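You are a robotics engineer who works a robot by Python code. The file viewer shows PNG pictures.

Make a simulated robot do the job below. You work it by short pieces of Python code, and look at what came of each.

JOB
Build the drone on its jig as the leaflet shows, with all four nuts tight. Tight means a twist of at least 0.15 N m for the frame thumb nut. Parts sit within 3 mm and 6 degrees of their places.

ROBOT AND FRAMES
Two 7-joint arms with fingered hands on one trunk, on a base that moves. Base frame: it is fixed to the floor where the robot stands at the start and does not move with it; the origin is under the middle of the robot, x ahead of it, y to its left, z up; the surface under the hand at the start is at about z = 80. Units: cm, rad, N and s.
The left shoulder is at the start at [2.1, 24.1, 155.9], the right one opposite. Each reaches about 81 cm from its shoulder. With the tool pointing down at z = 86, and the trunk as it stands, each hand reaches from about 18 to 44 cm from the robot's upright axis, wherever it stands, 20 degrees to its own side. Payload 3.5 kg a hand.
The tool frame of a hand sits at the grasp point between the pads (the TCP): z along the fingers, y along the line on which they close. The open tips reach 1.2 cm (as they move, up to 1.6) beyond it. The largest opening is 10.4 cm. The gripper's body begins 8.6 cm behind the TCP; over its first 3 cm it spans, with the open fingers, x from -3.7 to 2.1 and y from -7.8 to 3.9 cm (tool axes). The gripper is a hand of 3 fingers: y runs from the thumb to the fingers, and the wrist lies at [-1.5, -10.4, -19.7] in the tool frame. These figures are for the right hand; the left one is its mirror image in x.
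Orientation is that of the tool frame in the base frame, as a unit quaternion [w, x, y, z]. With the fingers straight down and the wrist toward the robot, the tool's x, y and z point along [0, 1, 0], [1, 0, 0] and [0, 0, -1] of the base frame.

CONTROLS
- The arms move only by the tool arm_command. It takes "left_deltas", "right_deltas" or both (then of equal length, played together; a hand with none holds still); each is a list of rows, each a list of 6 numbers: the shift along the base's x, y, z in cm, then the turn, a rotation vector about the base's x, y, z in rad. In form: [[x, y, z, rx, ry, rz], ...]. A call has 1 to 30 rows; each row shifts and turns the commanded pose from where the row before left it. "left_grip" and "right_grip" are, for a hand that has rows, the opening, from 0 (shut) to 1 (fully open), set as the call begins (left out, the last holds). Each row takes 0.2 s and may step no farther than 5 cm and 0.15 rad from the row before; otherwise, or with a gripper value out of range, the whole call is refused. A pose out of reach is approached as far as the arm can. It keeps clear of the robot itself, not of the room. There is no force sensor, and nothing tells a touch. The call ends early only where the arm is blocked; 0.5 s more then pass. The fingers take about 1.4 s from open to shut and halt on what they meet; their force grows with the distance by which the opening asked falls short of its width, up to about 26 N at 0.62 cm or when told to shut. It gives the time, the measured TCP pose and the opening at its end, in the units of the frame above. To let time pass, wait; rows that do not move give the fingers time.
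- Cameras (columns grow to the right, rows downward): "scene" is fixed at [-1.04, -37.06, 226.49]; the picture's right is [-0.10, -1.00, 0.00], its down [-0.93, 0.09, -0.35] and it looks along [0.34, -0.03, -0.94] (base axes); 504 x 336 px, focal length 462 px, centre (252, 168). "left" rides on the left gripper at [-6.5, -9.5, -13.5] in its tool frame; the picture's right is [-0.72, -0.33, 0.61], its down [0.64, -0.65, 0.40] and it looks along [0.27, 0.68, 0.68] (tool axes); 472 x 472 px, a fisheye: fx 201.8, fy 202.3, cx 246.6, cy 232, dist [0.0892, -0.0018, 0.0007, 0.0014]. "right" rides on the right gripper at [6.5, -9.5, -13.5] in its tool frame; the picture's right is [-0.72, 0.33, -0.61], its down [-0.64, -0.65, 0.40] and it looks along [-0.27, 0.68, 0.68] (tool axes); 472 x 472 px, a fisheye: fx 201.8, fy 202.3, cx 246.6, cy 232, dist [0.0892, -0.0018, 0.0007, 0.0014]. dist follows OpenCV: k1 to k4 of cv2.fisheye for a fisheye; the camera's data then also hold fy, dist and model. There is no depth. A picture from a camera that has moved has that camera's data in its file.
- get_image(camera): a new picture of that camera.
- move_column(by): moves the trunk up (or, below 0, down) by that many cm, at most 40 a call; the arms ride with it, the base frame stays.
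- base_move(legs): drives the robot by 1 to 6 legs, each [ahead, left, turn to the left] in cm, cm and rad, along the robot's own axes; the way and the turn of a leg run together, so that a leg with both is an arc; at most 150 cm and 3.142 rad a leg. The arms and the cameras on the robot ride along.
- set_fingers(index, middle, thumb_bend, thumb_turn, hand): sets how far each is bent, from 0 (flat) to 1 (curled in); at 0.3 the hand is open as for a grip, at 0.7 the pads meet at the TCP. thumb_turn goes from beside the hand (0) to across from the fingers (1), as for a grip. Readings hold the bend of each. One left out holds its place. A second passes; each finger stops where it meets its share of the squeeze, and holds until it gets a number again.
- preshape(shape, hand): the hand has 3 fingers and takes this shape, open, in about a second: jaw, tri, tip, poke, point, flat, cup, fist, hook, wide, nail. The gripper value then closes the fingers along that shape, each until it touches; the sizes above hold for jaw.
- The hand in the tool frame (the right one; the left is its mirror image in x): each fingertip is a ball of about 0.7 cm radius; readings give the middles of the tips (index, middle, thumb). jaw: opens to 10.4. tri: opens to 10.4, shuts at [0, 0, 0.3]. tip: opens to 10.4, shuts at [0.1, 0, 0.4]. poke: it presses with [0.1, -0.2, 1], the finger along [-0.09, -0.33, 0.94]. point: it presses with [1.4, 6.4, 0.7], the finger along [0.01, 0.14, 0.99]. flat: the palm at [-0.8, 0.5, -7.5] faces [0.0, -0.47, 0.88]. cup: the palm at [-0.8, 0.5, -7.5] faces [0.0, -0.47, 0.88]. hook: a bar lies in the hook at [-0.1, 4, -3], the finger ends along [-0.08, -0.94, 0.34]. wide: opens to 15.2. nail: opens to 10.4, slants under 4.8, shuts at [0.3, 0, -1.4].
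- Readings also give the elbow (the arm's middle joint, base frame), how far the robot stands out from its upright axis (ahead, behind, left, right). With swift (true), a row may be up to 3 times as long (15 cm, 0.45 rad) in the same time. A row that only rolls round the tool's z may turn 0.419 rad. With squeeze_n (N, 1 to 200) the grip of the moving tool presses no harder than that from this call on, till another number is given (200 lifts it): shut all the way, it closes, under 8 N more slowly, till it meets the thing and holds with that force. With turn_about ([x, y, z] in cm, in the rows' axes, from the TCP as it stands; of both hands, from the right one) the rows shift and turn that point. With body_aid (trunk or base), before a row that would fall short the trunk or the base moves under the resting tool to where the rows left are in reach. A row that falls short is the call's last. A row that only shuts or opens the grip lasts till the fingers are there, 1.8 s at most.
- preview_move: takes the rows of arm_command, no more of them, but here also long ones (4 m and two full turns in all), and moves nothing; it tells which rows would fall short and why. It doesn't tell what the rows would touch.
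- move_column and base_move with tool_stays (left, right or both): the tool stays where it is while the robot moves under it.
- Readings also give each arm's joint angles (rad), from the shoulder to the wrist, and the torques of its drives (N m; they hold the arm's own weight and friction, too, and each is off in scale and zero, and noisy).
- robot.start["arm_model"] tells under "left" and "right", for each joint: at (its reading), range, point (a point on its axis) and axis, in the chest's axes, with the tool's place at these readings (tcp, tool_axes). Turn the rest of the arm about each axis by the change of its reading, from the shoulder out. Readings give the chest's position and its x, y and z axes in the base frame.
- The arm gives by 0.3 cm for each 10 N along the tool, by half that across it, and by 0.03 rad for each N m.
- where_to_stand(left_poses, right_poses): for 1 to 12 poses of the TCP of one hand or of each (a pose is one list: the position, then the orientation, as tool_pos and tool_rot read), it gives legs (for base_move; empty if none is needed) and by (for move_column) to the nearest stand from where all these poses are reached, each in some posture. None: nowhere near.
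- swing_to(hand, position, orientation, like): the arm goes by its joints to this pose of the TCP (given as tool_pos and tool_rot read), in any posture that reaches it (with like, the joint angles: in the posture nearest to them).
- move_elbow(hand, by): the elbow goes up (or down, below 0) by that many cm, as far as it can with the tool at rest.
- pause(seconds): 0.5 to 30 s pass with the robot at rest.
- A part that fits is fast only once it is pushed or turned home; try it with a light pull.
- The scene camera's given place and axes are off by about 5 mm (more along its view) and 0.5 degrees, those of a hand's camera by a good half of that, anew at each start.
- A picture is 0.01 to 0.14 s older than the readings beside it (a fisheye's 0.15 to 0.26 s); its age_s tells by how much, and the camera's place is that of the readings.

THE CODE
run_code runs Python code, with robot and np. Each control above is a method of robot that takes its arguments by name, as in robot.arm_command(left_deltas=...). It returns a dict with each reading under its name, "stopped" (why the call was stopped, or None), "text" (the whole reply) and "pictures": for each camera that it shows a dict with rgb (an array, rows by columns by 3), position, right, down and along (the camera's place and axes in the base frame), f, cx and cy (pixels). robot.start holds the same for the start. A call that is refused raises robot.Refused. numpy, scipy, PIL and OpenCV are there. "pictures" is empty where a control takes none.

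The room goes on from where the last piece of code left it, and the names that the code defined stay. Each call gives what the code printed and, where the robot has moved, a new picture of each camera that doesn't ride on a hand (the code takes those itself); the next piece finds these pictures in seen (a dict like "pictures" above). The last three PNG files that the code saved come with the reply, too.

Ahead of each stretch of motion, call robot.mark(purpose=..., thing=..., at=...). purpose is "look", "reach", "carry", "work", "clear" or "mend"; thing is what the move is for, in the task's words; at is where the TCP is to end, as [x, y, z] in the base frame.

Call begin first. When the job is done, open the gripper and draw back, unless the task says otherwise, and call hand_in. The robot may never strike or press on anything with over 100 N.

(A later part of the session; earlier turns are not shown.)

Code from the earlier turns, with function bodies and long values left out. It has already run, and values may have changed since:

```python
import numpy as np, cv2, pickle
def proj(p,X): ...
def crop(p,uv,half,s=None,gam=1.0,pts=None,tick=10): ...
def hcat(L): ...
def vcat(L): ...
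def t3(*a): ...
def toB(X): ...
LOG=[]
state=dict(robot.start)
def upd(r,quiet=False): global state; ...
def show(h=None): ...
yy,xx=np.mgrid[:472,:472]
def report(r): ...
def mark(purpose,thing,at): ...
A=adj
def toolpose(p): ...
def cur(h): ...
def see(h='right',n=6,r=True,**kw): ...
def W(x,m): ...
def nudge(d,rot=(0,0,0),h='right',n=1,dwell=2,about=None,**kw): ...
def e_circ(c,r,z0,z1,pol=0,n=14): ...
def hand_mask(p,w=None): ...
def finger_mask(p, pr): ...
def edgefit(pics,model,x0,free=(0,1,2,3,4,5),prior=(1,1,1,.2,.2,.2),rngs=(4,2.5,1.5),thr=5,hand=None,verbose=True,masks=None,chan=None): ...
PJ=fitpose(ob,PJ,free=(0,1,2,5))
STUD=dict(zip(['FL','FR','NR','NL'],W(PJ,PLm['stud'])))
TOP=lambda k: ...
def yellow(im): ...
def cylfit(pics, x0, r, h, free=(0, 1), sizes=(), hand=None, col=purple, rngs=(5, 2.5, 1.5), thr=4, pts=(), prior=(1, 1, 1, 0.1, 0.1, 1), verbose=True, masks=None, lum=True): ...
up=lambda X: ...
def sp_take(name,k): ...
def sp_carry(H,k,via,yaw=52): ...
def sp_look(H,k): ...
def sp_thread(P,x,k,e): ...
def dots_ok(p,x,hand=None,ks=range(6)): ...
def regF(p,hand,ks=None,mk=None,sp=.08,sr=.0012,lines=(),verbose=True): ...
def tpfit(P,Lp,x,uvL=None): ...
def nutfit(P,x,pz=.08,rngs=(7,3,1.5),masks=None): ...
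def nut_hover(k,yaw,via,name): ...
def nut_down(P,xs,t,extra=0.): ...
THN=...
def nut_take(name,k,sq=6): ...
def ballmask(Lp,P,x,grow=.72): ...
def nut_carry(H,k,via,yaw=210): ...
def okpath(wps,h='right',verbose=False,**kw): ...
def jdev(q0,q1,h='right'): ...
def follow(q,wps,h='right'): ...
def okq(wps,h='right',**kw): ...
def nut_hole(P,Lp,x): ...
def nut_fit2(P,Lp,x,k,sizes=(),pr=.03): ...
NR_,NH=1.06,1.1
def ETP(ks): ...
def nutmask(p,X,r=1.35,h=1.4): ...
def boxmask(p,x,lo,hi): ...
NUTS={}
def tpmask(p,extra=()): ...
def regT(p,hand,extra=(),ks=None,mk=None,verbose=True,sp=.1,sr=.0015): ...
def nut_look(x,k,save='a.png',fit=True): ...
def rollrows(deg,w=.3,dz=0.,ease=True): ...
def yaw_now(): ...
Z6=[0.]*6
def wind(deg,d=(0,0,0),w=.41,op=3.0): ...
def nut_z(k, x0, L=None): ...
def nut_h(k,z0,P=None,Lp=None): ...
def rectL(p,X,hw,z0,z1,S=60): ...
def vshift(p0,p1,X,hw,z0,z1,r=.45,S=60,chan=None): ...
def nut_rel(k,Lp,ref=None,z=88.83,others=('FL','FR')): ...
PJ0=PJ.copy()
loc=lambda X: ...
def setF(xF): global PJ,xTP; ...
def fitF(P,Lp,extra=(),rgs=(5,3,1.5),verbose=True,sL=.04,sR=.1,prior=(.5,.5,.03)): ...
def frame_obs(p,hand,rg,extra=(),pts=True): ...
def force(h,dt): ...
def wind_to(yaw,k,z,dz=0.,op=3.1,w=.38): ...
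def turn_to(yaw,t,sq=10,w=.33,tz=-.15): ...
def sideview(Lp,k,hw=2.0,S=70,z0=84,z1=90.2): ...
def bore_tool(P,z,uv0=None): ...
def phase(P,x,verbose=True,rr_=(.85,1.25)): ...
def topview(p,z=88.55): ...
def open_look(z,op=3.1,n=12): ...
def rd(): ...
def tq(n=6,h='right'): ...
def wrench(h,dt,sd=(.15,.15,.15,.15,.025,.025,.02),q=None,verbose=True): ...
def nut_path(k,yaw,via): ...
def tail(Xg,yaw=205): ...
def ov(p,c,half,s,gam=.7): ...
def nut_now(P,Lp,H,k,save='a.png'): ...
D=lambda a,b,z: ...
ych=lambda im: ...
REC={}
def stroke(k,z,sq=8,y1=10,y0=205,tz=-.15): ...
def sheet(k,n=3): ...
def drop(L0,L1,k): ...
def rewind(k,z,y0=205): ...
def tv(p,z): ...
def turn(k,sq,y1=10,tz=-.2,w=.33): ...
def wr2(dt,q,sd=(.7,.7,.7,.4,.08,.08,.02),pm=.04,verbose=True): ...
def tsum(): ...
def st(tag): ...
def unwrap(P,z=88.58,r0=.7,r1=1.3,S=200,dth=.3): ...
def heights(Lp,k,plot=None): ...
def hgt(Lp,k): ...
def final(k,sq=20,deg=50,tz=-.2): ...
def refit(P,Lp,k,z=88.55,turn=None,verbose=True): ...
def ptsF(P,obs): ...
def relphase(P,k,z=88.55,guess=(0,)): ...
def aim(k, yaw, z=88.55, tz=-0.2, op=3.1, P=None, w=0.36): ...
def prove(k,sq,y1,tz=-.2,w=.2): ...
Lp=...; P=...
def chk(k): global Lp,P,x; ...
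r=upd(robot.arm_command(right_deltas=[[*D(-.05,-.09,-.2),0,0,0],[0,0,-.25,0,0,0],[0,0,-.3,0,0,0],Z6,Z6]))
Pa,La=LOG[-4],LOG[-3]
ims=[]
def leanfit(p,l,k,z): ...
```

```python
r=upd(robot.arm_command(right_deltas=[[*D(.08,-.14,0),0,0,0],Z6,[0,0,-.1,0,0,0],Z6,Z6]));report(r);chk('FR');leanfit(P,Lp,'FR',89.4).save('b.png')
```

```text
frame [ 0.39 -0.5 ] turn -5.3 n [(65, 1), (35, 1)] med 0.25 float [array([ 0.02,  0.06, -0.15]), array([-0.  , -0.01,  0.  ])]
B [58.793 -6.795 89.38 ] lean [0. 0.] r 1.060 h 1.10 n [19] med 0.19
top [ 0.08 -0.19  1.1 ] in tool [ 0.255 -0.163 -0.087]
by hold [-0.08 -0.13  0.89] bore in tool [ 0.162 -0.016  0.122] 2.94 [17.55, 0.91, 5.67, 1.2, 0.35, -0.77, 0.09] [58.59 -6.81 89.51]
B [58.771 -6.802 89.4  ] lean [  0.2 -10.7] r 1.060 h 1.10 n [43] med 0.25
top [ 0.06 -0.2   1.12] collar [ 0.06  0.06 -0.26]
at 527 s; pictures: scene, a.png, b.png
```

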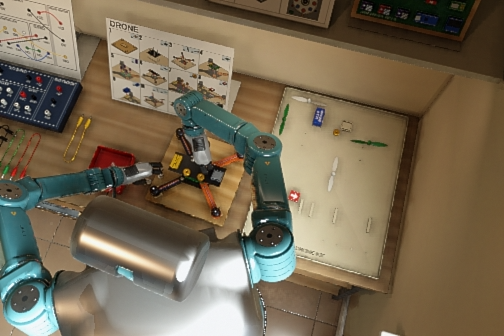

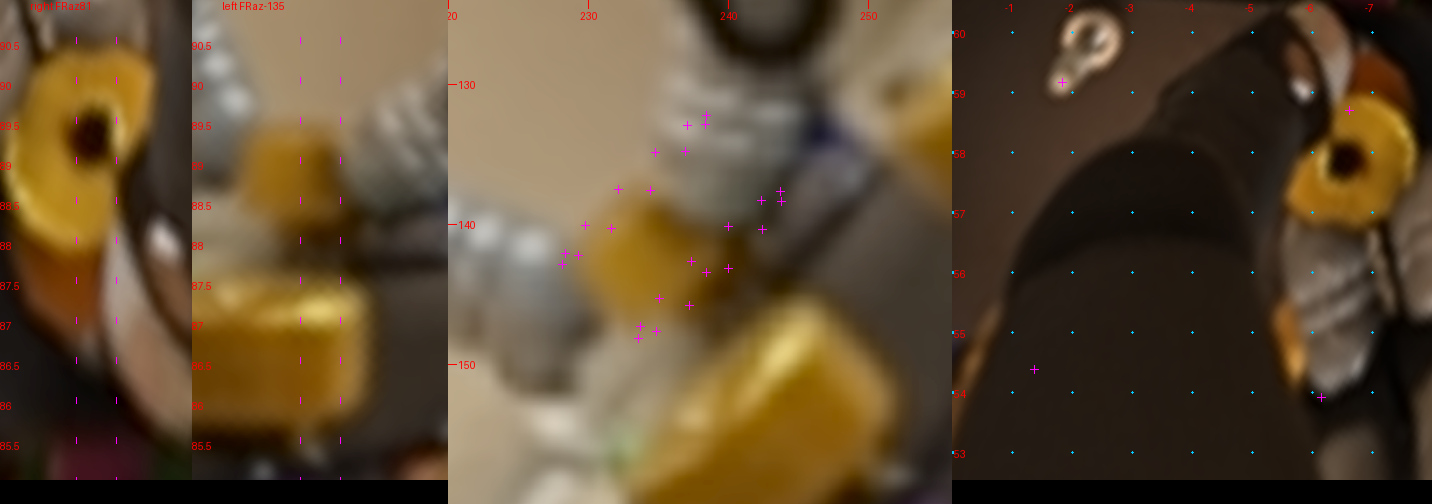

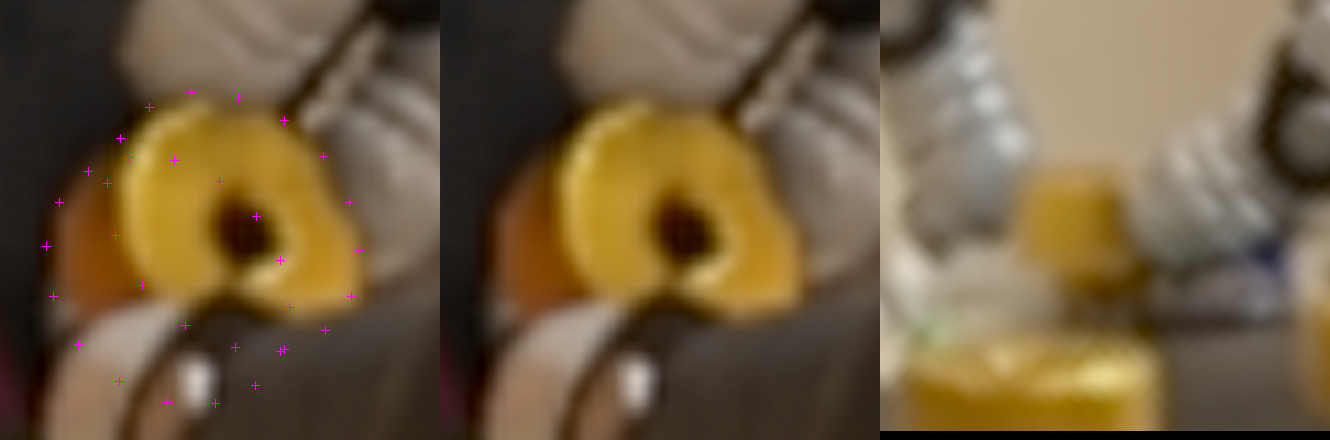

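```python
tA=np.array(state['right_joint torques'])
r=upd(robot.arm_command(right_deltas=[[*D(0,.06,-.2),0,0,0],[*D(0,.04,-.25),0,0,0],Z6,Z6]));report(r);chk('FR');tB=np.array(state['right_joint torques']);wr2(tB-tA,state['right_joint angles'])
r=upd(robot.arm_command(right_deltas=[[0,0,-.25,0,0,0],[0,0,-.25,0,0,0],Z6]));report(r);wr2(np.array(state['right_joint torques'])-tA,state['right_joint angles']);chk('FR');leanfit(P,Lp,'FR',88.85).save('b.png')
```

```text
frame [ 0.35 -0.56] turn -5.3 n [(53, 0), (37, 1)] med 0.22 float [array([ 0.02,  0.01, -0.22]), array([-0.  , -0.  , -0.01])]
B [58.708 -6.72  88.809] lean [0. 0.] r 1.060 h 1.10 n [18] med 0.14
top [ 0.04 -0.06  0.53] in tool [ 0.231 -0.125 -0.068]
by hold [-0.09  0.    0.34] bore in tool [0.147 0.01  0.122] 2.93 [17.17, 0.34, 5.04, 1.42, 0.55, -0.62, 0.06] [58.56 -6.67 88.99]
F [-1.   0.6 -0.9] M [-0.001 -0.001 -0.007] sdMz 0.032 res [ 0.22 -0.01 -0.55  0.04  0.    0.    0.  ]
F [-0.1  0.5 -7. ] M [-0.008 -0.009  0.022] sdMz 0.032 res [ 0.11 -1.09 -0.61  0.3  -0.04 -0.01  0.  ]
frame [ 0.38 -0.52] turn -5.4 n [(50, 0), (30, 1)] med 0.17 float [array([-0.  , -0.02, -0.1 ]), array([ 0.  ,  0.  , -0.01])]
B [58.753 -6.676 88.824] lean [0. 0.] r 1.060 h 1.10 n [20] med 0.16
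top [ 0.06 -0.04  0.54] in tool [ 0.255 -0.184 -0.236]
by hold [-0.13  0.02  0.18] bore in tool [0.094 0.071 0.121] 3.09 [15.02, -0.09, 3.91, 0.99, -0.05, -0.12, 0.0] [58.44 -6.61 88.77]
B [58.766 -6.644 88.85 ] lean [ 3.3 -4.2] r 1.060 h 1.10 n [45] med 0.13
top [ 0.07 -0.01  0.57] collar [-0.01  0.09 -0.83]
at 529 s; pictures: scene, a.png, b.png
```

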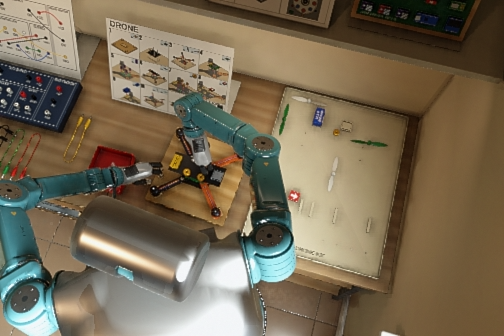

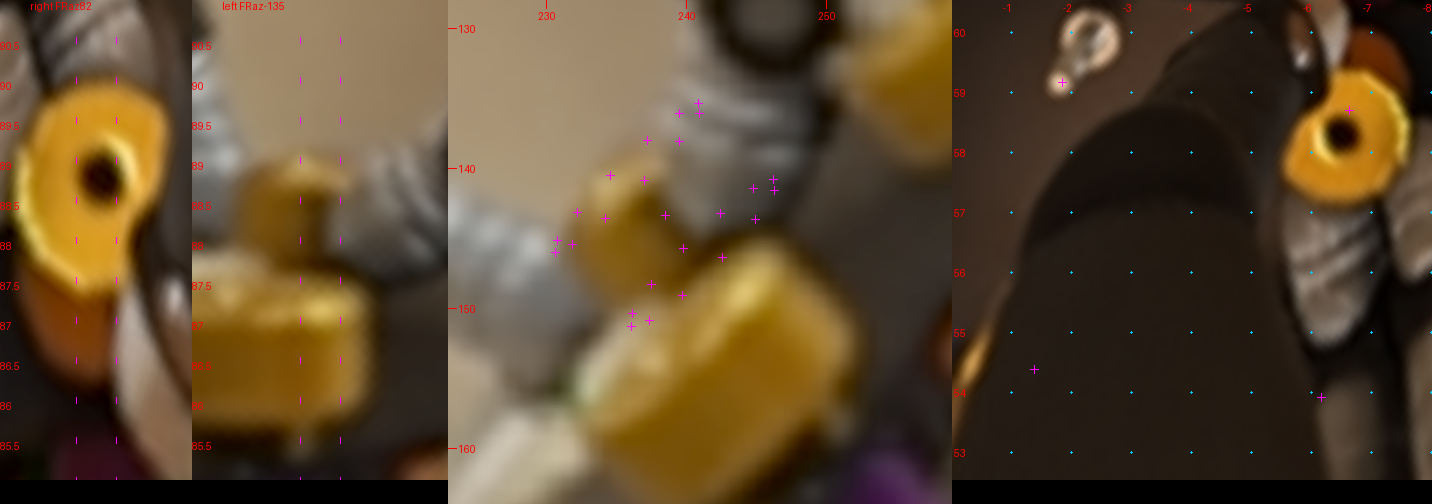

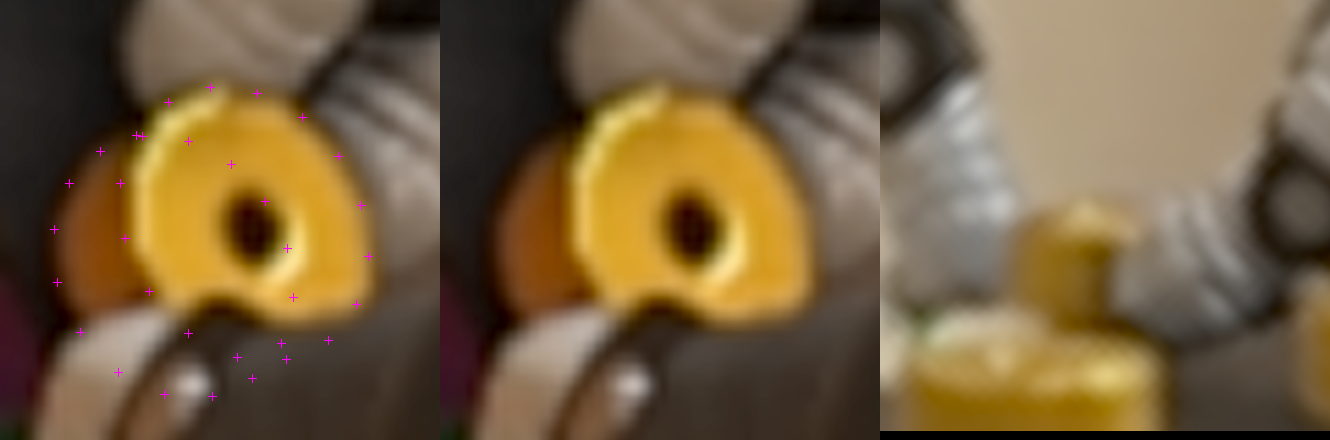

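```python
r=upd(robot.arm_command(right_deltas=[[0,0,-.3,0,0,0],Z6]));report(r);wr2(np.array(state['right_joint torques'])-tA,state['right_joint angles']);chk('FR')
```

```text
F [  0.4   1.  -11.4] M [-0.008 -0.007 -0.   ] sdMz 0.032 res [ 0.02 -0.97 -0.27  0.13 -0.03 -0.01  0.  ]
frame [ 0.37 -0.52] turn -5.4 n [(43, 0), (29, 2)] med 0.17 float [array([-0.04, -0.06, -0.07]), array([ 0.01,  0.01, -0.01])]
B [58.735 -6.643 88.792] lean [0. 0.] r 1.060 h 1.10 n [20] med 0.19
top [ 0.05 -0.01  0.51] in tool [ 0.232 -0.167 -0.324]
by hold [-0.11  0.03  0.06] bore in tool [0.029 0.152 0.121] 3.09 [13.57, 0.23, 3.66, 0.41, -0.35, 0.39, -0.04] [58.57 -6.47 88.61]
at 529 s; pictures: scene, a.png
```

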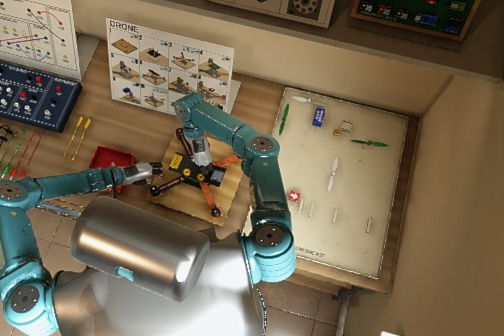

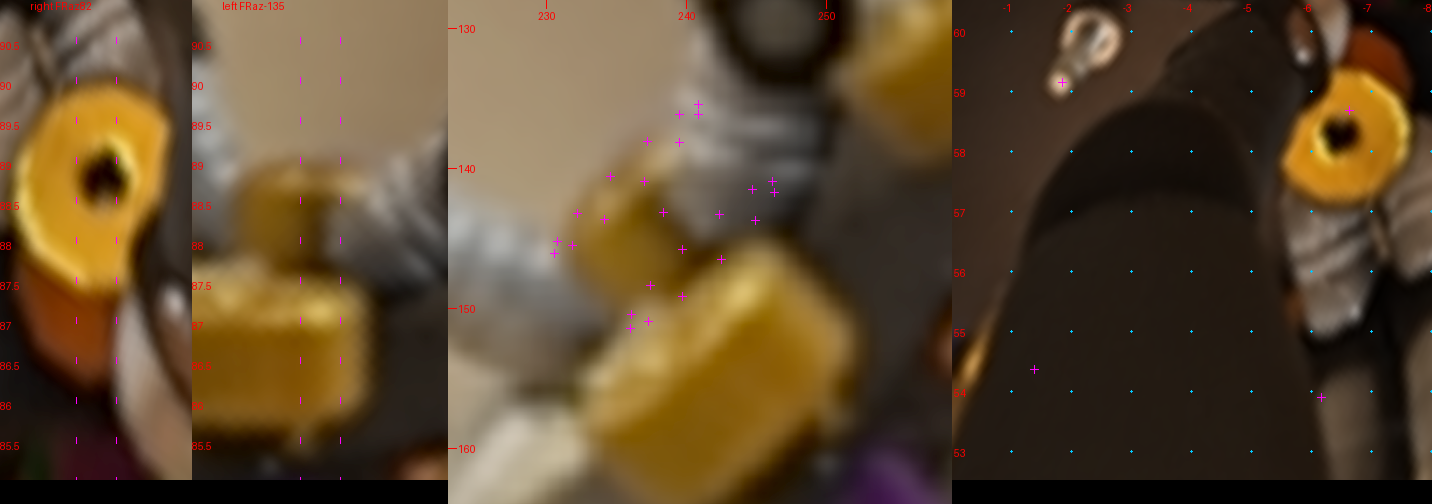

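```python
X,R=toolpose(P);off=(TOP('FR')-X)*[1,1,0];print(toB(off));mark('work','third frame thumb nut',X)
rows=[[0,0,.25,0,0,0],[0,0,.25,0,0,0]]+rollrows(10-yaw_now(),.3,dz=-.04)+[Z6]
if 'every row' in robot.preview_move(right_deltas=rows,turn_about=[float(v) for v in off])['text']:
    r=upd(robot.arm_command(right_deltas=rows,turn_about=[float(v) for v in off]));report(r)
NUTS['FR']=np.r_[STUD['FR'][:2],88.8]
P=see(r=False);Lp=see('left',r=False);refit(P,Lp,'FR',88.8);print(bore_tool(P,88.8)[0],tsum(),state['right_fingertips'],state['right_joint torques']);show('right')
hcat([crop(A(P),(236,268),32,gam=.7,s=7),sideview(Lp,'FR',hw=2.5,S=75)]).save('a.png')
def phase_at(P,k,z=88.55):
    # corners of any nut in a picture whose frame fit is the current one
    x=up(np.r_[STUD[k][:2],z]);mod=e_circ((0,0),1.04,0,0,-1,36)+e_circ((0,0),.34,0,0,1,14)
    x=edgefit([P],mod,x,free=(0,1),hand=None,masks=[(finger_mask(P,P)|hand_mask(P))&(yellow(P['rgb'].astype(float))<45).astype(np.uint8)],rngs=(3,2,1.5),chan=(.5,.5,-1),verbose=False,prior=(.3,)*6)
    ph,amp=phase(P,x,False);return round((ph-np.degrees(PJ[5]-PJ0[5]))%30,1),round(amp,4),x
print('NL before/after the 12 N test',[relphase(LOG[i],'NL',guess=(0,3,6)) for i in(228,232,234,236,244)])
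```

```text
[ 0.198 -0.13  -0.   ]
frame [ 0.28 -0.48] turn -4.9 n [(60, 1), (34, 2)] med 0.19 float [array([ 0.02,  0.01, -0.2 ]), array([ 0.  , -0.  ,  0.03])]
[ 0.442 -0.289 -0.395] 2.86 [[0.75, 1.54, 0.41], [-0.91, 1.04, 0.22], [-0.06, -1.57, 0.31]] [10.36, 2.72, 4.85, 3.04, -0.91, 0.25, -0.03]
right B [58.85  -6.812 88.66 ] rot/down [ 0.   0.3 10.4] w 1.44 elbow [ 43.6 -37.4 103.4] q [0.372, 0.394, -0.826, 1.953, -0.093, -1.604, 1.155]
t 532.6 chest [ 16.5 -13.8 130.2] [8.36, -19.46, 0.132]
NL before/after the 12 N test [(np.float64(13.0), np.float64(0.0027), np.float64(-4.4), 62), (np.float64(16.1), np.float64(0.003), np.float64(2.1), 63), (np.float64(16.2), np.float64(0.003), np.float64(2.1), 64), (np.float64(11.1), np.float64(0.0035), np.float64(-2.6), 52), (np.float64(20.8), np.float64(0.0016), np.float64(-4.7), 30)]
at 533 s; pictures: scene, a.png
```

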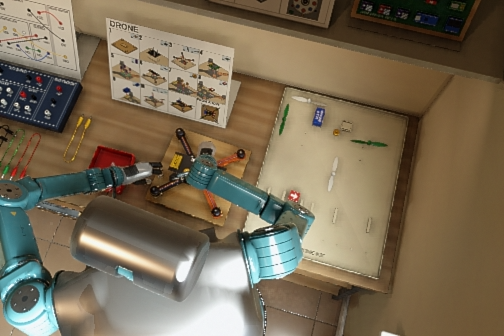

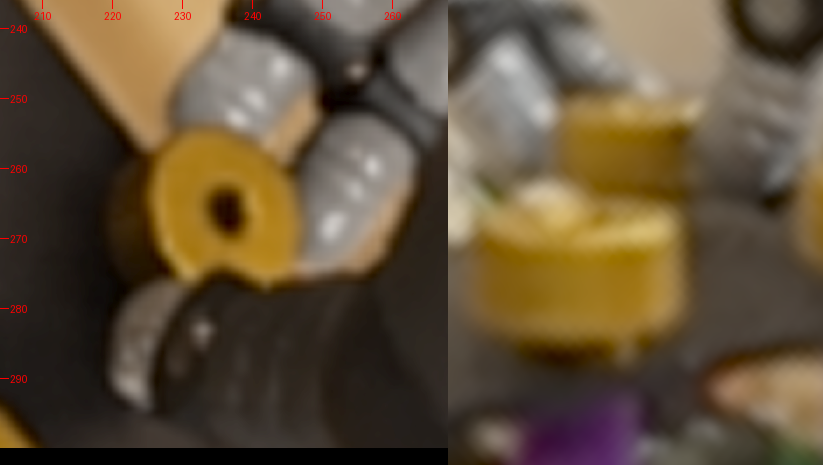

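```python
def raw(P):
    Q=dict(P);Q['dn']=np.zeros(6);return Q
def aim(k,yaw,z=88.55,tz=-.15,op=3.1,P=None,w=.38,tx=0.,verbose=False):
    X,R=cur('right');rows=[Z6] if state['right_width']<2.4 else []
    if P is not None:
        t=bore_tool(raw(P),z)[0];d=toolpose(P)[1]@(t-[tx,.03,tz])
        if np.linalg.norm(d)>.15:rows+=[[*map(float,d*.9),0.,0.,0.]]
    rows=rows+(rollrows(yaw-yaw_now(),w) if abs(yaw-yaw_now())>3 else [])+[Z6]*2
    if 'every row' not in robot.preview_move(right_deltas=rows)['text']:print('not in reach');return None
    r=upd(robot.arm_command(right_deltas=rows,right_grip=op/10.4));report(r)
    if r['stopped']:return None
    P=see(r=False,n=10);Lp=see('left',r=False);t,x,n=bore_tool(P,z);ph,amp=phase(P,x,False);refit(P,Lp,k,z,verbose=verbose)
    turn_=np.degrees(PJ[5]-PJ0[5]);rel=(ph-turn_)%30
    REC.setdefault(k,[]).append(dict(P=P,Lp=Lp,t=t,rel=rel,n=n));print(len(REC[k]),'t',t.round(2),n,'rel phase %.1f %.4f'%(rel,amp),'jig',toB(PJ[:3]-PJ0[:3])[:2].round(2),'%.1f'%turn_,'tcp',toB(state['right_tool_pos']).round(2));return P,Lp,t
def stroke(k,z,sq=7.5,y1=10,y0=205,P=None):
    o=aim(k,y0,z,P=P)
    if o is None:return False
    e=REC[k][-1]
    if np.linalg.norm(e['t'][:2]-[0,.03])>.42 or e['n']<20:print('off centre');return False
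    turn(k,sq,y1,tz=-.15);print('  sum',tsum());return tsum()>2.5
def sheet(k,n=4):
    P=see(r=False);Lp=see('left',r=False)
    top=[tv(raw(e['P']),88.6) for e in REC[k][-n:]]+[tv(raw(REC['NR'][10]['P']),88.6),crop(A(P),(236,268),25,gam=.7,s=4,tick=100)]
    bot=[sideview(e['Lp'],k,hw=1.43,S=70,z0=86,z1=89.5) for e in REC[k][-n:]]+[sideview(Lp,k,hw=2.86,S=70,z0=86,z1=89.5)]
    vcat([hcat(top),hcat(bot)]).save('a.png');return P,Lp
for i,z in enumerate((88.8,88.76,88.72)):
    ok=stroke('FR',z,P=P if i==0 else None)
    if not ok:break
P,Lp=sheet('FR')
```

```text
1 t [ 0.17  0.06 -0.11] 43 rel phase 11.6 0.0041 jig [ 0.31 -0.68] -4.9 tcp [58.78 -6.61 88.74]
  w 1.42 [[0.96, 1.44, 0.36], [-0.76, 1.37, 0.35], [0.0, -1.46, 0.36]] [11.8, 2.2, 5.57, 2.44, -1.18, -0.25, 0.02] [58.61 -6.84 88.7 ] t 540.3
  sum 2.86
2 t [-0.03 -0.06 -0.06] 42 rel phase 5.6 0.0030 jig [ 0.46 -0.72] -4.7 tcp [58.79 -6.82 88.72]
  w 1.6 [[0.98, 1.24, 0.29], [-0.92, 1.38, 0.44], [-0.07, -1.69, 0.32]] [11.32, 2.65, 6.37, 2.24, -1.25, -0.49, 0.03] [58.69 -6.69 88.62] t 548.4
  sum 3.0
3 t [ 0.    0.1  -0.07] 39 rel phase 2.5 0.0032 jig [ 0.37 -0.69] -4.1 tcp [58.77 -6.78 88.71]
  w 1.47 [[0.89, 1.34, 0.39], [-0.9, 1.28, 0.45], [0.15, -1.56, 0.34]] [9.78, 2.98, 5.6, 2.37, -0.83, -0.91, -0.05] [58.73 -6.81 88.69] t 555.8
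  sum 2.87
at 556 s; pictures: scene, a.png
```

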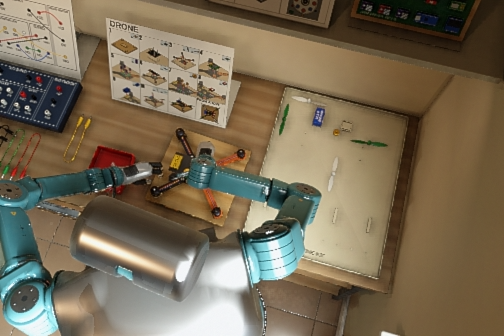

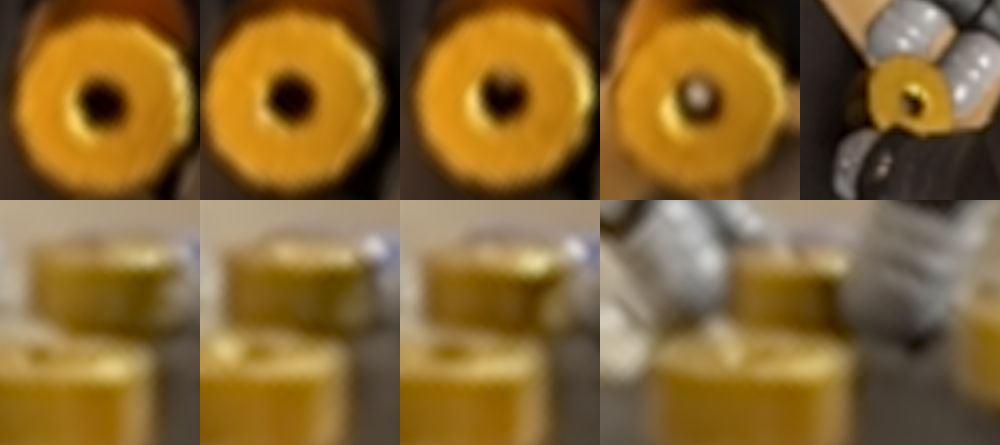

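```python
for i,z in enumerate((88.68,88.64,88.6)):
    ok=stroke('FR',z)
    if not ok:break
P,Lp=sheet('FR')
```

```text
4 t [-0.07 -0.13 -0.06] 45 rel phase 28.4 0.0038 jig [ 0.43 -0.67] -4.4 tcp [58.74 -6.78 88.73]
  w 1.53 [[0.97, 1.18, 0.48], [-0.74, 1.36, 0.3], [-0.03, -1.59, 0.25]] [10.86, 2.33, 6.27, 2.72, -1.02, 0.21, 0.11] [58.82 -6.74 88.61] t 564.3
  sum 2.86
5 t [-0.09  0.05 -0.02] 38 rel phase 22.1 0.0021 jig [ 0.38 -0.69] -4.6 tcp [58.84 -6.78 88.63]
  w 1.26 [[0.89, 1.11, 0.41], [-0.93, 1.06, 0.34], [-0.05, -1.42, 0.15]] [12.04, 1.43, 6.29, 2.71, -1.11, 0.42, 0.09] [58.65 -6.63 88.36] t 572.3
  sum 2.5
at 572 s; pictures: scene, a.png
```

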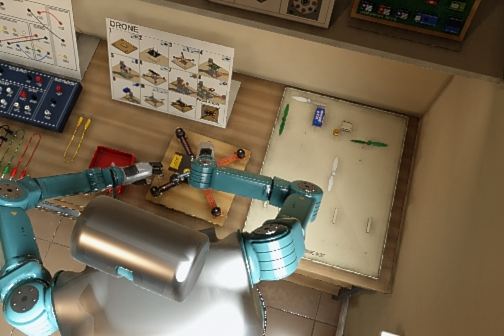

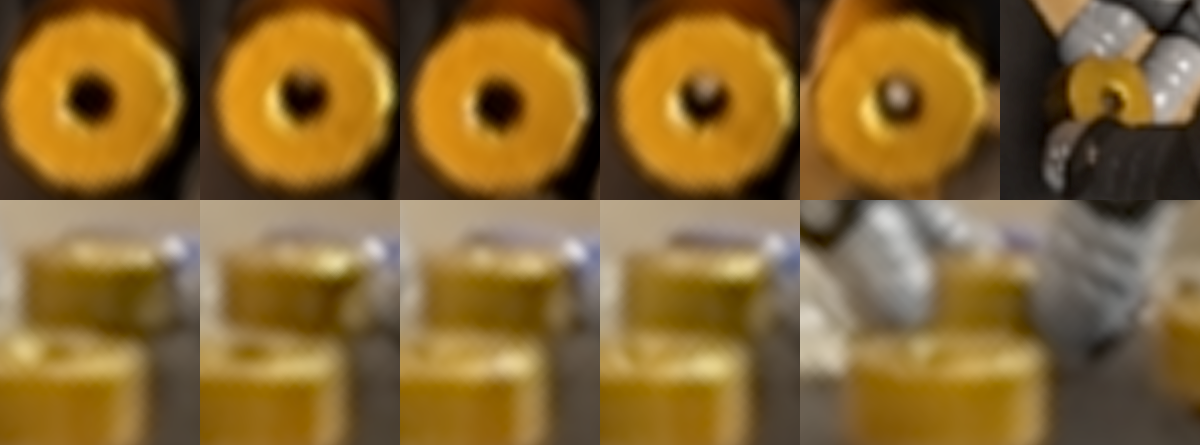

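```python
ok=stroke('FR',88.6,y1=0)
o=aim('FR',205,88.57)
P,Lp=sheet('FR')
```

```text
6 t [ 0.08  1.25 -0.09] 48 rel phase 10.1 0.0036 jig [-0.91 -1.23] -9.3 tcp [58.4  -6.98 88.56]
off centre
7 t [-0.02  1.04 -0.09] 46 rel phase 11.2 0.0028 jig [-0.82 -1.16] -9.2 tcp [58.27 -6.9  88.52]
at 577 s; pictures: scene, a.png
```

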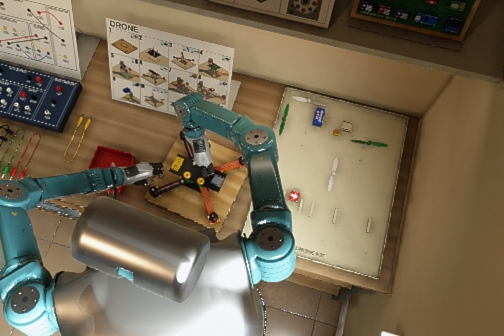

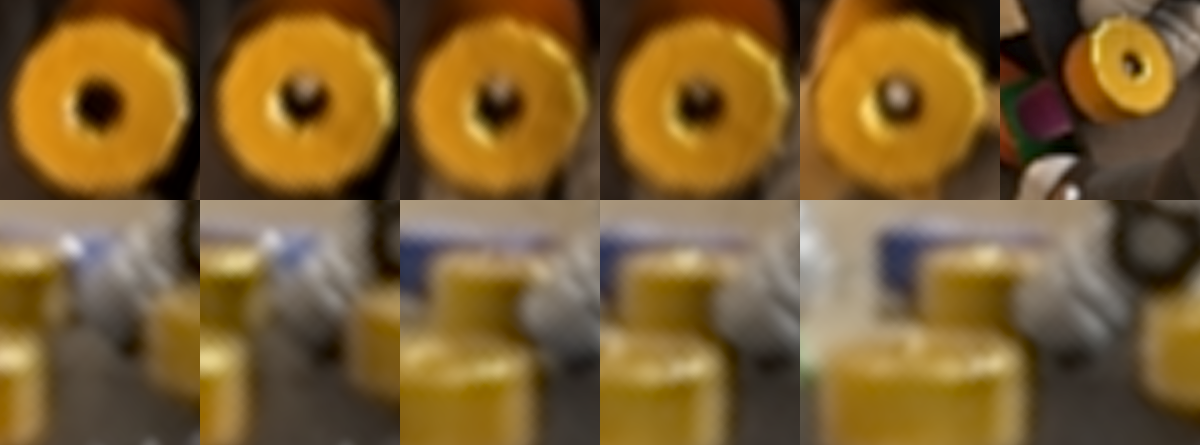

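```python
show();print(state['right_joint torques'],state['left_joint torques'],state['right_fingertips']);wr2(np.array(state['right_joint torques'])-np.array([16.6,0.3,5.5,1.1,0.4,-0.2,-.1]),state['right_joint angles'])
refit(P,Lp,'FR',88.6);print({k:toB(v).round(2) for k,v in STUD.items()})
hcat([ov(P,(235,265),110,3.0),ov(Lp,(260,190),110,3.0)]).save('a.png')
hcat([crop(A(e['Lp']),(250,150),35,s=6,gam=.7,tick=100) for e in REC['FR'][-3:]]).save('b.png')
```

```text
left B [51.253  9.434 82.69 ] rot/down [ -6.3 -15.6 -45. ] w 2.56 elbow [ 25.5  29.7 120.3] q [1.356, 0.403, -2.321, 1.37, 0.962, 0.26, 0.351]
right B [58.271 -6.895 88.52 ] rot/down [  -1.1   -0.4 -154.6] w 3.26 elbow [ 55.7 -24.2 118.1] q [1.237, 0.229, -1.634, 0.901, 1.799, -1.707, -2.41]
t 577.3 chest [ 16.5 -13.9 130.1] [8.36, -19.46, 0.132]
[25.06, 1.98, 7.78, -0.79, -1.58, 1.93, -0.18] [5.68, 3.39, -1.98, -2.41, -0.14, -2.53, -0.11] [[0.84, 2.26, 0.43], [-0.92, 2.34, 0.42], [0.09, -2.46, 0.32]]
F [14.9  7.4  3.4] M [-0.011 -0.012 -0.112] sdMz 0.033 res [ 0.25 -0.13 -0.41  0.63 -0.02  0.01  0.  ]
frame [-0.81 -1.16] turn -9.2 n [(23, 1), (42, 0)] med 0.09 float [array([ 0.03, -0.01, -0.1 ]), array([-0.01,  0.01, -0.05])]
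{'FL': array([58.1 , -2.67, 83.56]), 'FR': array([57.32, -7.41, 83.56]), 'NR': array([52.59, -6.63, 83.56]), 'NL': array([53.37, -1.89, 83.56])}
at 577 s; pictures: a.png, b.png
```

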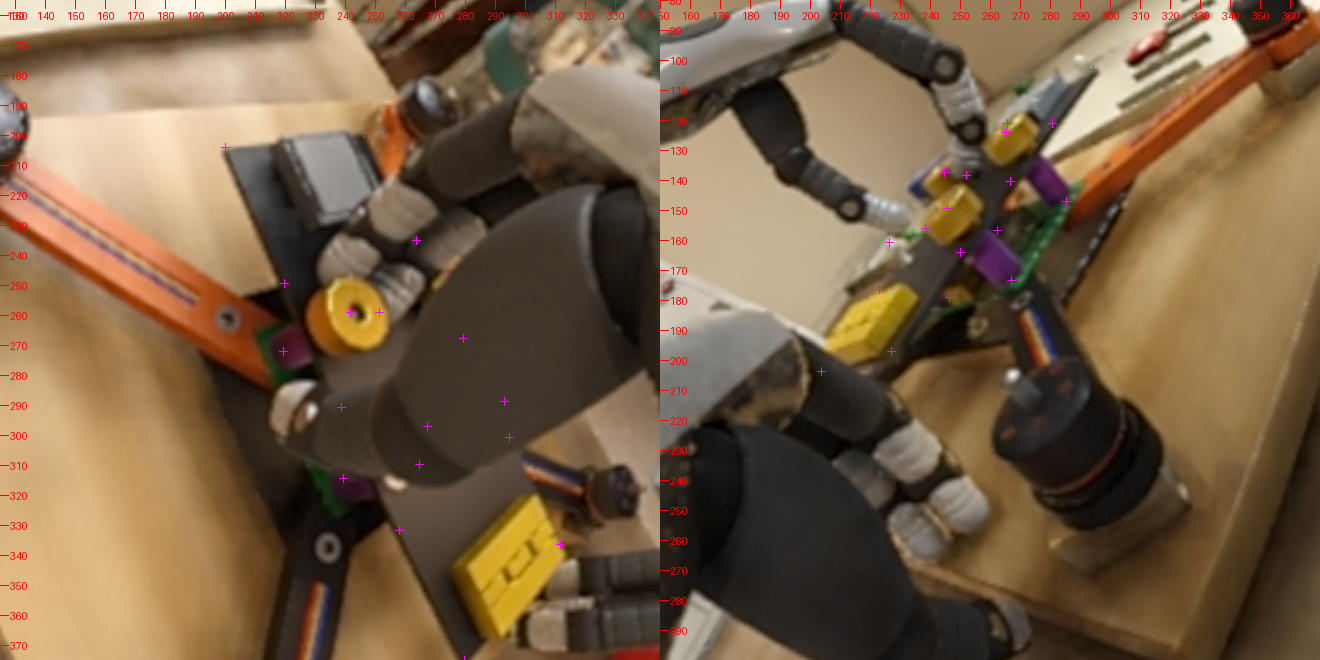

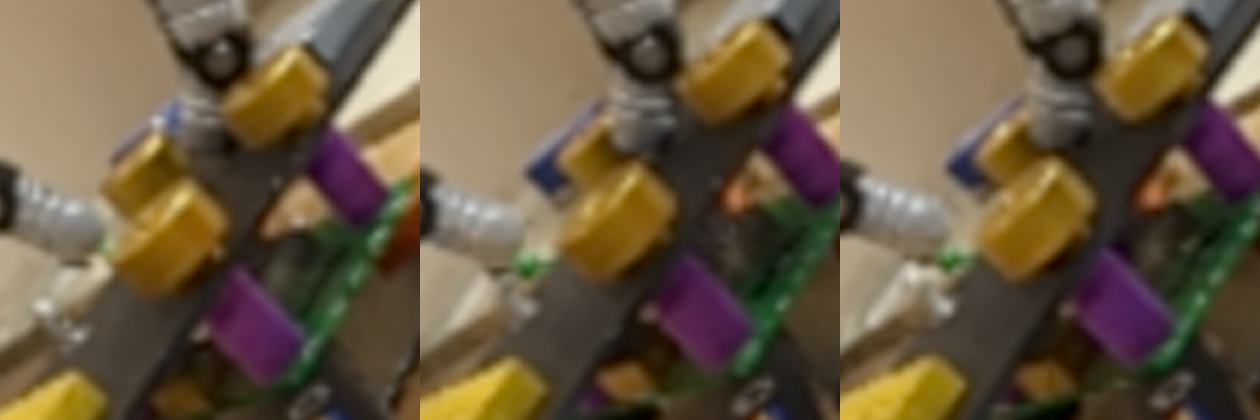

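```python
mark('mend','third frame thumb nut',np.r_[STUD['FR'][:2],88.6])
r=upd(robot.arm_command(right_deltas=[[*D(-.7,-.3,.1),0,0,0],[*D(-.6,-.28,.1),0,0,0],Z6,Z6]));report(r)
P=see(r=False,n=10);Lp=see('left',r=False);t,x,n=bore_tool(P,88.6);ph,amp=phase(P,x,False);refit(P,Lp,'FR',88.6);rel=(ph-np.degrees(PJ[5]-PJ0[5]))%30
REC['FR'].append(dict(P=P,Lp=Lp,t=t,rel=rel,n=n));print(t,rel,amp,toB(state['right_tool_pos']),state['right_joint torques'])
P,Lp=sheet('FR')
```

```text
frame [-0.77 -1.17] turn -9.2 n [(35, 1), (40, 2)] med 0.14 float [array([ 0.  , -0.07, -0.16]), array([-0.  ,  0.01, -0.06])]
[-0.04   0.22   0.092] 13.531599809300246 0.003285854910235292 [57.532 -7.425 88.79 ] [17.46, 0.04, 6.52, 0.51, 0.31, -0.5, 0.06]
at 579 s; pictures: scene, a.png
```

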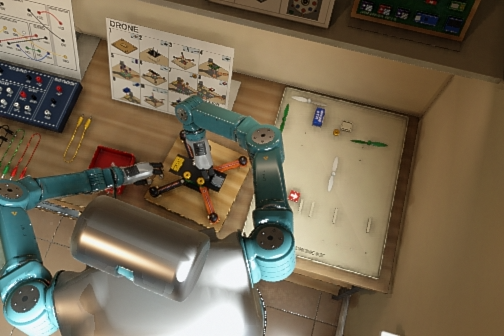

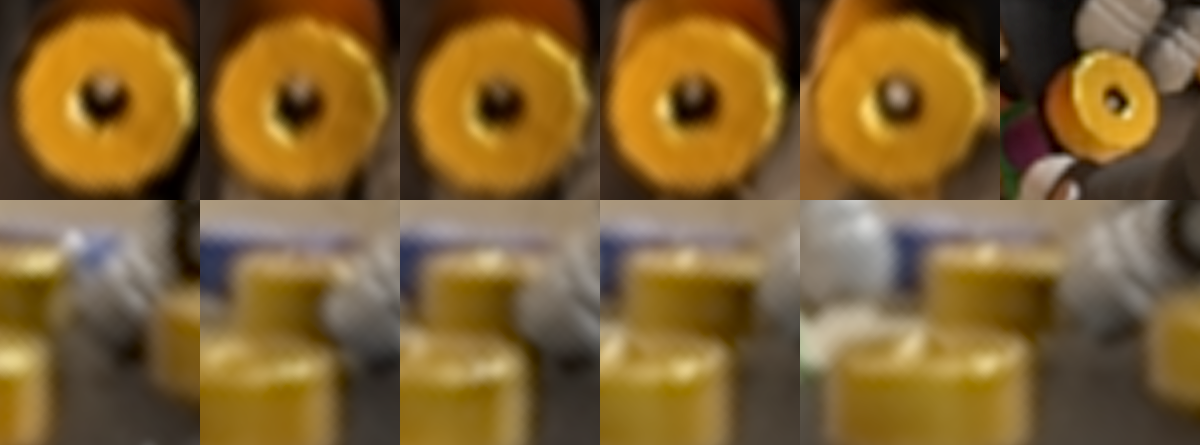

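```python
def aim(k,yaw,z=88.55,tz=-.05,op=2.9,P=None,w=.38,tx=0.,verbose=False,hop=.35):
    X,R=cur('right');rows=[Z6] if state['right_width']<2.3 else []
    if P is not None:
        t=bore_tool(raw(P),z)[0];d=toolpose(P)[1]@(t-[tx,.03,tz])
        if np.linalg.norm(d)>.15:rows+=[[*map(float,d*.9),0.,0.,0.]]
    if abs(yaw-yaw_now())>3:
        rr_=rollrows(yaw-yaw_now(),w)
        if len(rr_)>5:rr_[0][2]+=hop;rr_[-1][2]-=hop
        rows+=rr_
    rows+=[Z6]*2
    if 'every row' not in robot.preview_move(right_deltas=rows)['text']:print('not in reach');return None
    r=upd(robot.arm_command(right_deltas=rows,**({'right_grip':op/10.4} if state['right_width']<2.3 else {})));report(r)
    if r['stopped']:return None
    P=see(r=False,n=10);Lp=see('left',r=False);t,x,n=bore_tool(P,z);ph,amp=phase(P,x,False);refit(P,Lp,k,z,verbose=verbose)
    turn_=np.degrees(PJ[5]-PJ0[5]);rel=(ph-turn_)%30
    REC.setdefault(k,[]).append(dict(P=P,Lp=Lp,t=t,rel=rel,n=n));print(len(REC[k]),'t',t.round(2),n,'rel phase %.1f %.4f'%(rel,amp),'jig',toB(PJ[:3]-PJ0[:3])[:2].round(2),'%.1f'%turn_,'tcp',toB(state['right_tool_pos']).round(2));return P,Lp,t
def cycle(k,z,sq=7.5,y1=25,y0=205,tz=-.05):
    e=REC[k][-1]
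    if np.linalg.norm(e['t'][:2]-[0,.03])>.42 or e['n']<20:print('off centre');return False
    turn(k,sq,y1,tz=tz);s=tsum();print('  sum',s)
    if s<2.2:return False
    return aim(k,y0,z) is not None
mark('work','third frame thumb nut',np.r_[STUD['FR'][:2],88.6])
for z in(88.6,88.57):
    ok=cycle('FR',z)
    if not ok:break
P,Lp=sheet('FR')
```

```text
w 1.37 [[0.84, 1.33, 0.42], [-0.94, 1.2, 0.37], [-0.02, -1.7, 0.34]] [12.25, 1.78, 7.6, 3.0, -1.12, 0.55, 0.12] [57.31 -7.39 88.56] t 582.8
  sum 2.96
Traceback (most recent call last):
  File "code299", line 25, in <module>
    ok=cycle('FR',z)
  File "code299", line 22, in cycle
    return aim(k,y0,z) is not None
           ~~~^^^^^^^^
  File "code299", line 12, in aim
    r=upd(robot.arm_command(right_deltas=rows,**({'right_grip':op/10.4} if state['right_width']<2.3 else {})));report(r)
          ~~~~~~~~~~~~~~~~~^^^^^^^^^^^^^^^^^^^^^^^^^^^^^^^^^^^^^^^^^^^^^^^^^^^^^^^^^^^^^^^^^^^^^^^^^^^^^^^^^^
Refused: row 2 steps farther than a row can; nothing moved
at 583 s; pictures: scene
```

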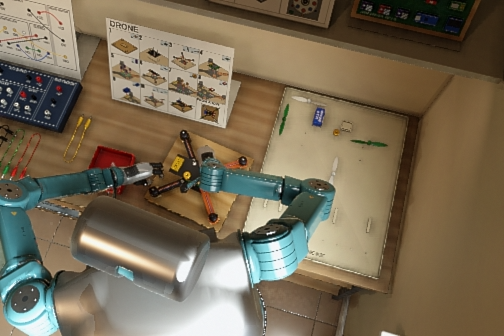

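```python
def windrows(deg,w=.38,hop=.35):
    s=np.sign(deg)
    if abs(deg)<100 or not hop:return rollrows(deg,w)
    return [[0.,0.,hop,0.,0.,.14*s]]+rollrows(deg-np.degrees(.28)*s,w,ease=False)+[[0.,0.,-hop,0.,0.,.14*s]]
def aim(k,yaw,z=88.55,tz=-.05,op=2.9,P=None,w=.38,tx=0.,verbose=False,hop=.35):
    X,R=cur('right');rows=[Z6] if state['right_width']<2.3 else []
    if P is not None:
        t=bore_tool(raw(P),z)[0];d=toolpose(P)[1]@(t-[tx,.03,tz])
        if np.linalg.norm(d)>.15:rows+=[[*map(float,d*.9),0.,0.,0.]]
    if abs(yaw-yaw_now())>3:rows+=windrows(yaw-yaw_now(),w,hop)
    rows+=[Z6]*2
    if 'every row' not in robot.preview_move(right_deltas=rows)['text']:print('not in reach');return None
    r=upd(robot.arm_command(right_deltas=rows,**({'right_grip':op/10.4} if state['right_width']<2.3 else {})));report(r)
    if r['stopped']:return None
    P=see(r=False,n=10);Lp=see('left',r=False);t,x,n=bore_tool(P,z);ph,amp=phase(P,x,False);refit(P,Lp,k,z,verbose=verbose)
    turn_=np.degrees(PJ[5]-PJ0[5]);rel=(ph-turn_)%30
    REC.setdefault(k,[]).append(dict(P=P,Lp=Lp,t=t,rel=rel,n=n));print(len(REC[k]),'t',t.round(2),n,'rel phase %.1f %.4f'%(rel,amp),'jig',toB(PJ[:3]-PJ0[:3])[:2].round(2),'%.1f'%turn_,'tcp',toB(state['right_tool_pos']).round(2));return P,Lp,t
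if aim('FR',205,88.6):ok=cycle('FR',88.57)
P,Lp=sheet('FR')
```

```text
9 t [ 0.06  0.13 -0.07] 45 rel phase 17.8 0.0041 jig [-0.84 -1.16] -9.3 tcp [57.32 -7.38 88.56]
  w 1.16 [[0.79, 1.22, 0.36], [-0.95, 1.19, 0.41], [-0.07, -1.37, 0.31]] [13.42, 1.1, 7.92, 2.86, -1.11, 0.83, 0.09] [57.28 -7.38 88.54] t 590.7
  sum 2.58
10 t [0.02 0.01 0.  ] 44 rel phase 29.4 0.0030 jig [-0.92 -1.09] -9.5 tcp [57.11 -7.36 88.68]
at 595 s; pictures: scene, a.png
```

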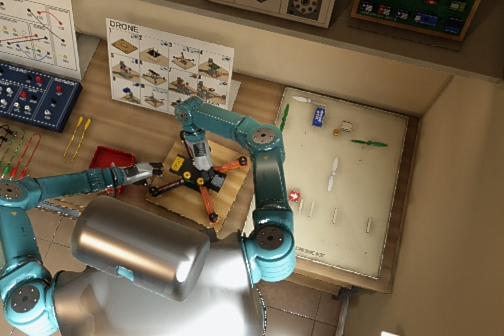

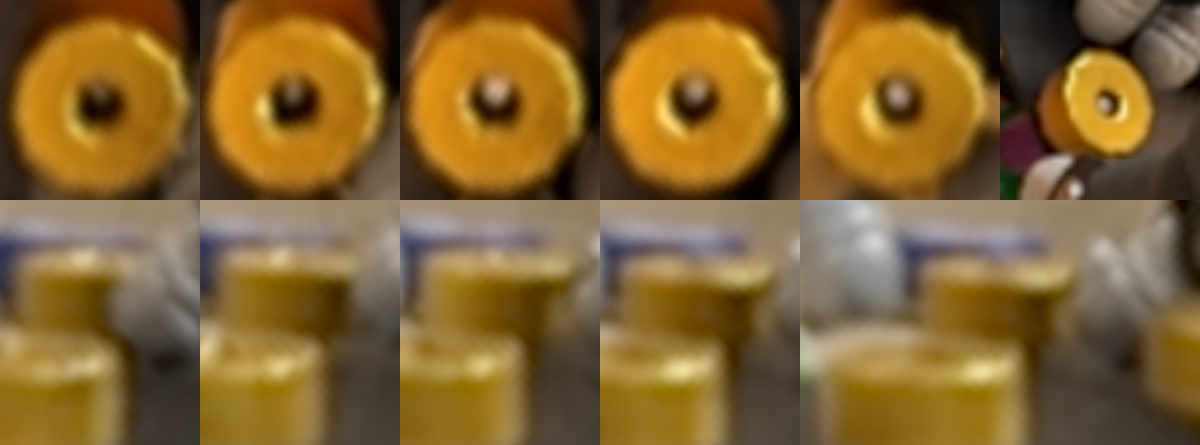

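```python
ok=cycle('FR',88.55)
P,Lp=sheet('FR')
```

```text
w 1.52 [[0.89, 1.15, 0.41], [-0.98, 1.45, 0.41], [0.03, -1.59, 0.33]] [11.36, 2.68, 6.38, 2.15, -0.96, -0.11, 0.04] [57.09 -7.39 88.63] t 598.9
  sum 2.89
11 t [0.06 0.03 0.06] 46 rel phase 1.2 0.0025 jig [-0.89 -1.11] -9.7 tcp [57.26 -7.4  88.65]
at 603 s; pictures: scene, a.png
```

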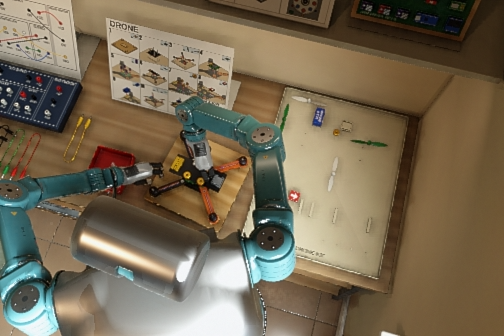

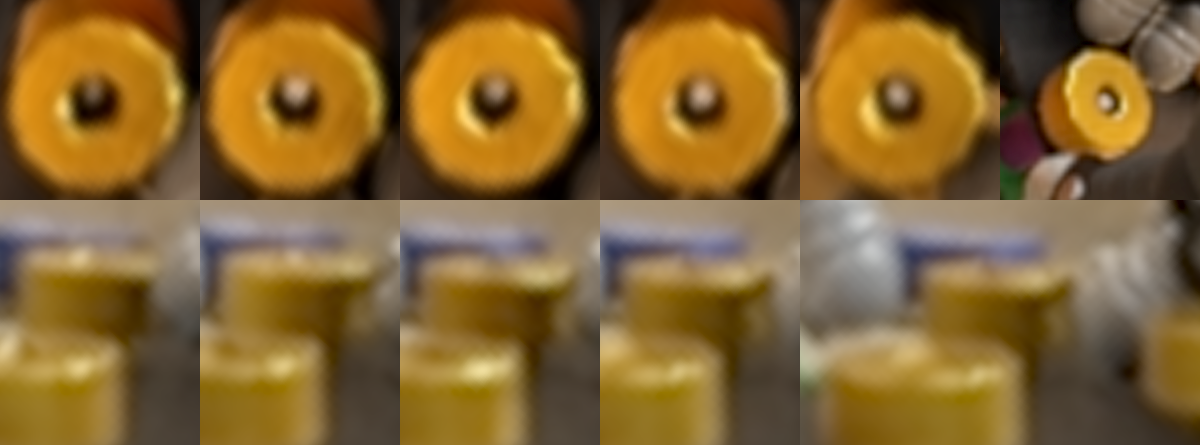

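```python
def nutxy():
    T_=np.array(state['right_fingertips'])[:,:2];M=2*(T_[0]-T_[1:]);b=(T_[0]**2).sum()-(T_[1:]**2).sum(1);return np.linalg.solve(M,b)
def firm(k,sq=11,seg=30,ymin=25,tz=-.08,tx=-.05,nmax=6):
    e=REC[k][-1];X,R=cur('right');d=R@(e['t']-[tx,.03,tz]);d[:2]*=np.linalg.norm(d[:2])>.1;d[2]*=abs(d[2])>.1
    if np.linalg.norm(d)>0:nudge(d*.9,dwell=0)
    upd(robot.arm_command(right_deltas=[Z6],right_grip=0.,squeeze_n=6));upd(robot.arm_command(right_deltas=[Z6],right_grip=0.,squeeze_n=sq))
    print('shut',tsum(),nutxy().round(2),state['right_fingertips'][2],state['right_joint torques']);X0=np.array(state['right_tool_pos']);hits=0
    for i in range(nmax):
        if yaw_now()-seg<ymin-3:break
        r=upd(robot.arm_command(right_deltas=rollrows(-seg,.27)));report(r);c=nutxy();th=state['right_fingertips'][2][0];tq_=state['right_joint torques']
        print('yaw %.0f'%yaw_now(),tsum(),c.round(2),'thumb',th,tq_,toB(np.array(state['right_tool_pos'])-X0).round(2))
        if th<-.2 or abs(c[0])>.35 or tsum()<2.1 or r['stopped']:return True
    return False
hit=firm('FR');ims=[];st('end');hcat(ims).save('a.png')
```

```text
shut 2.46 [-0.07 -0.04] [0.12, -1.38, 0.33] [17.54, -0.08, 5.98, 0.13, 0.34, -0.75, 0.07]
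yaw 175 2.17 [-0.12  0.09] thumb -0.22 [17.54, 0.22, 7.97, 1.15, 0.94, -0.23, 0.1] [-0.2  -0.14  0.09]
end 2.17 0.86 [[0.81, 0.95, 0.29], [-0.93, 1.06, 0.41], [-0.22, -1.17, 0.19]] [17.54, 0.22, 7.97, 1.15, 0.94, -0.23, 0.1] [57.24 -7.5  88.48] 606.0
at 606 s; pictures: scene, a.png
```

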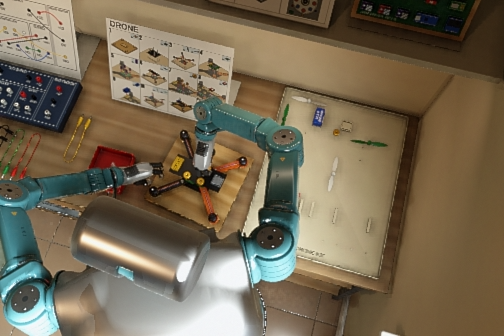

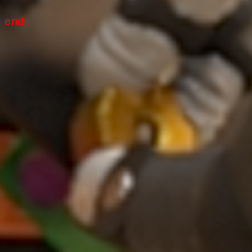

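```python
def pull(deg,w=.2):
    X0=np.array(state['right_tool_pos']);r=upd(robot.arm_command(right_deltas=rollrows(-deg,w)));report(r);c=nutxy();th=state['right_fingertips'][2][0]
    print('yaw %.0f'%yaw_now(),tsum(),c.round(2),'thumb',th,state['right_joint torques'],toB(np.array(state['right_tool_pos'])-X0).round(2));return th,c
th,c=pull(20);st('a')
if th>-.35 and abs(c[0])<.35 and tsum()>1.8:th,c=pull(20);st('b')
hcat(ims).save('a.png')
```

```text
yaw 155 2.08 [-0.1   0.09] thumb -0.5 [17.1, 1.38, 7.89, 0.47, 0.41, -0.01, 0.08] [ 0.03 -0.02 -0.02]
a 2.08 0.86 [[0.91, 0.87, 0.35], [-0.93, 1.06, 0.41], [-0.5, -1.12, 0.2]] [17.1, 1.38, 7.89, 0.47, 0.41, -0.01, 0.08] [57.27 -7.53 88.46] 606.9
at 607 s; pictures: scene, a.png
```

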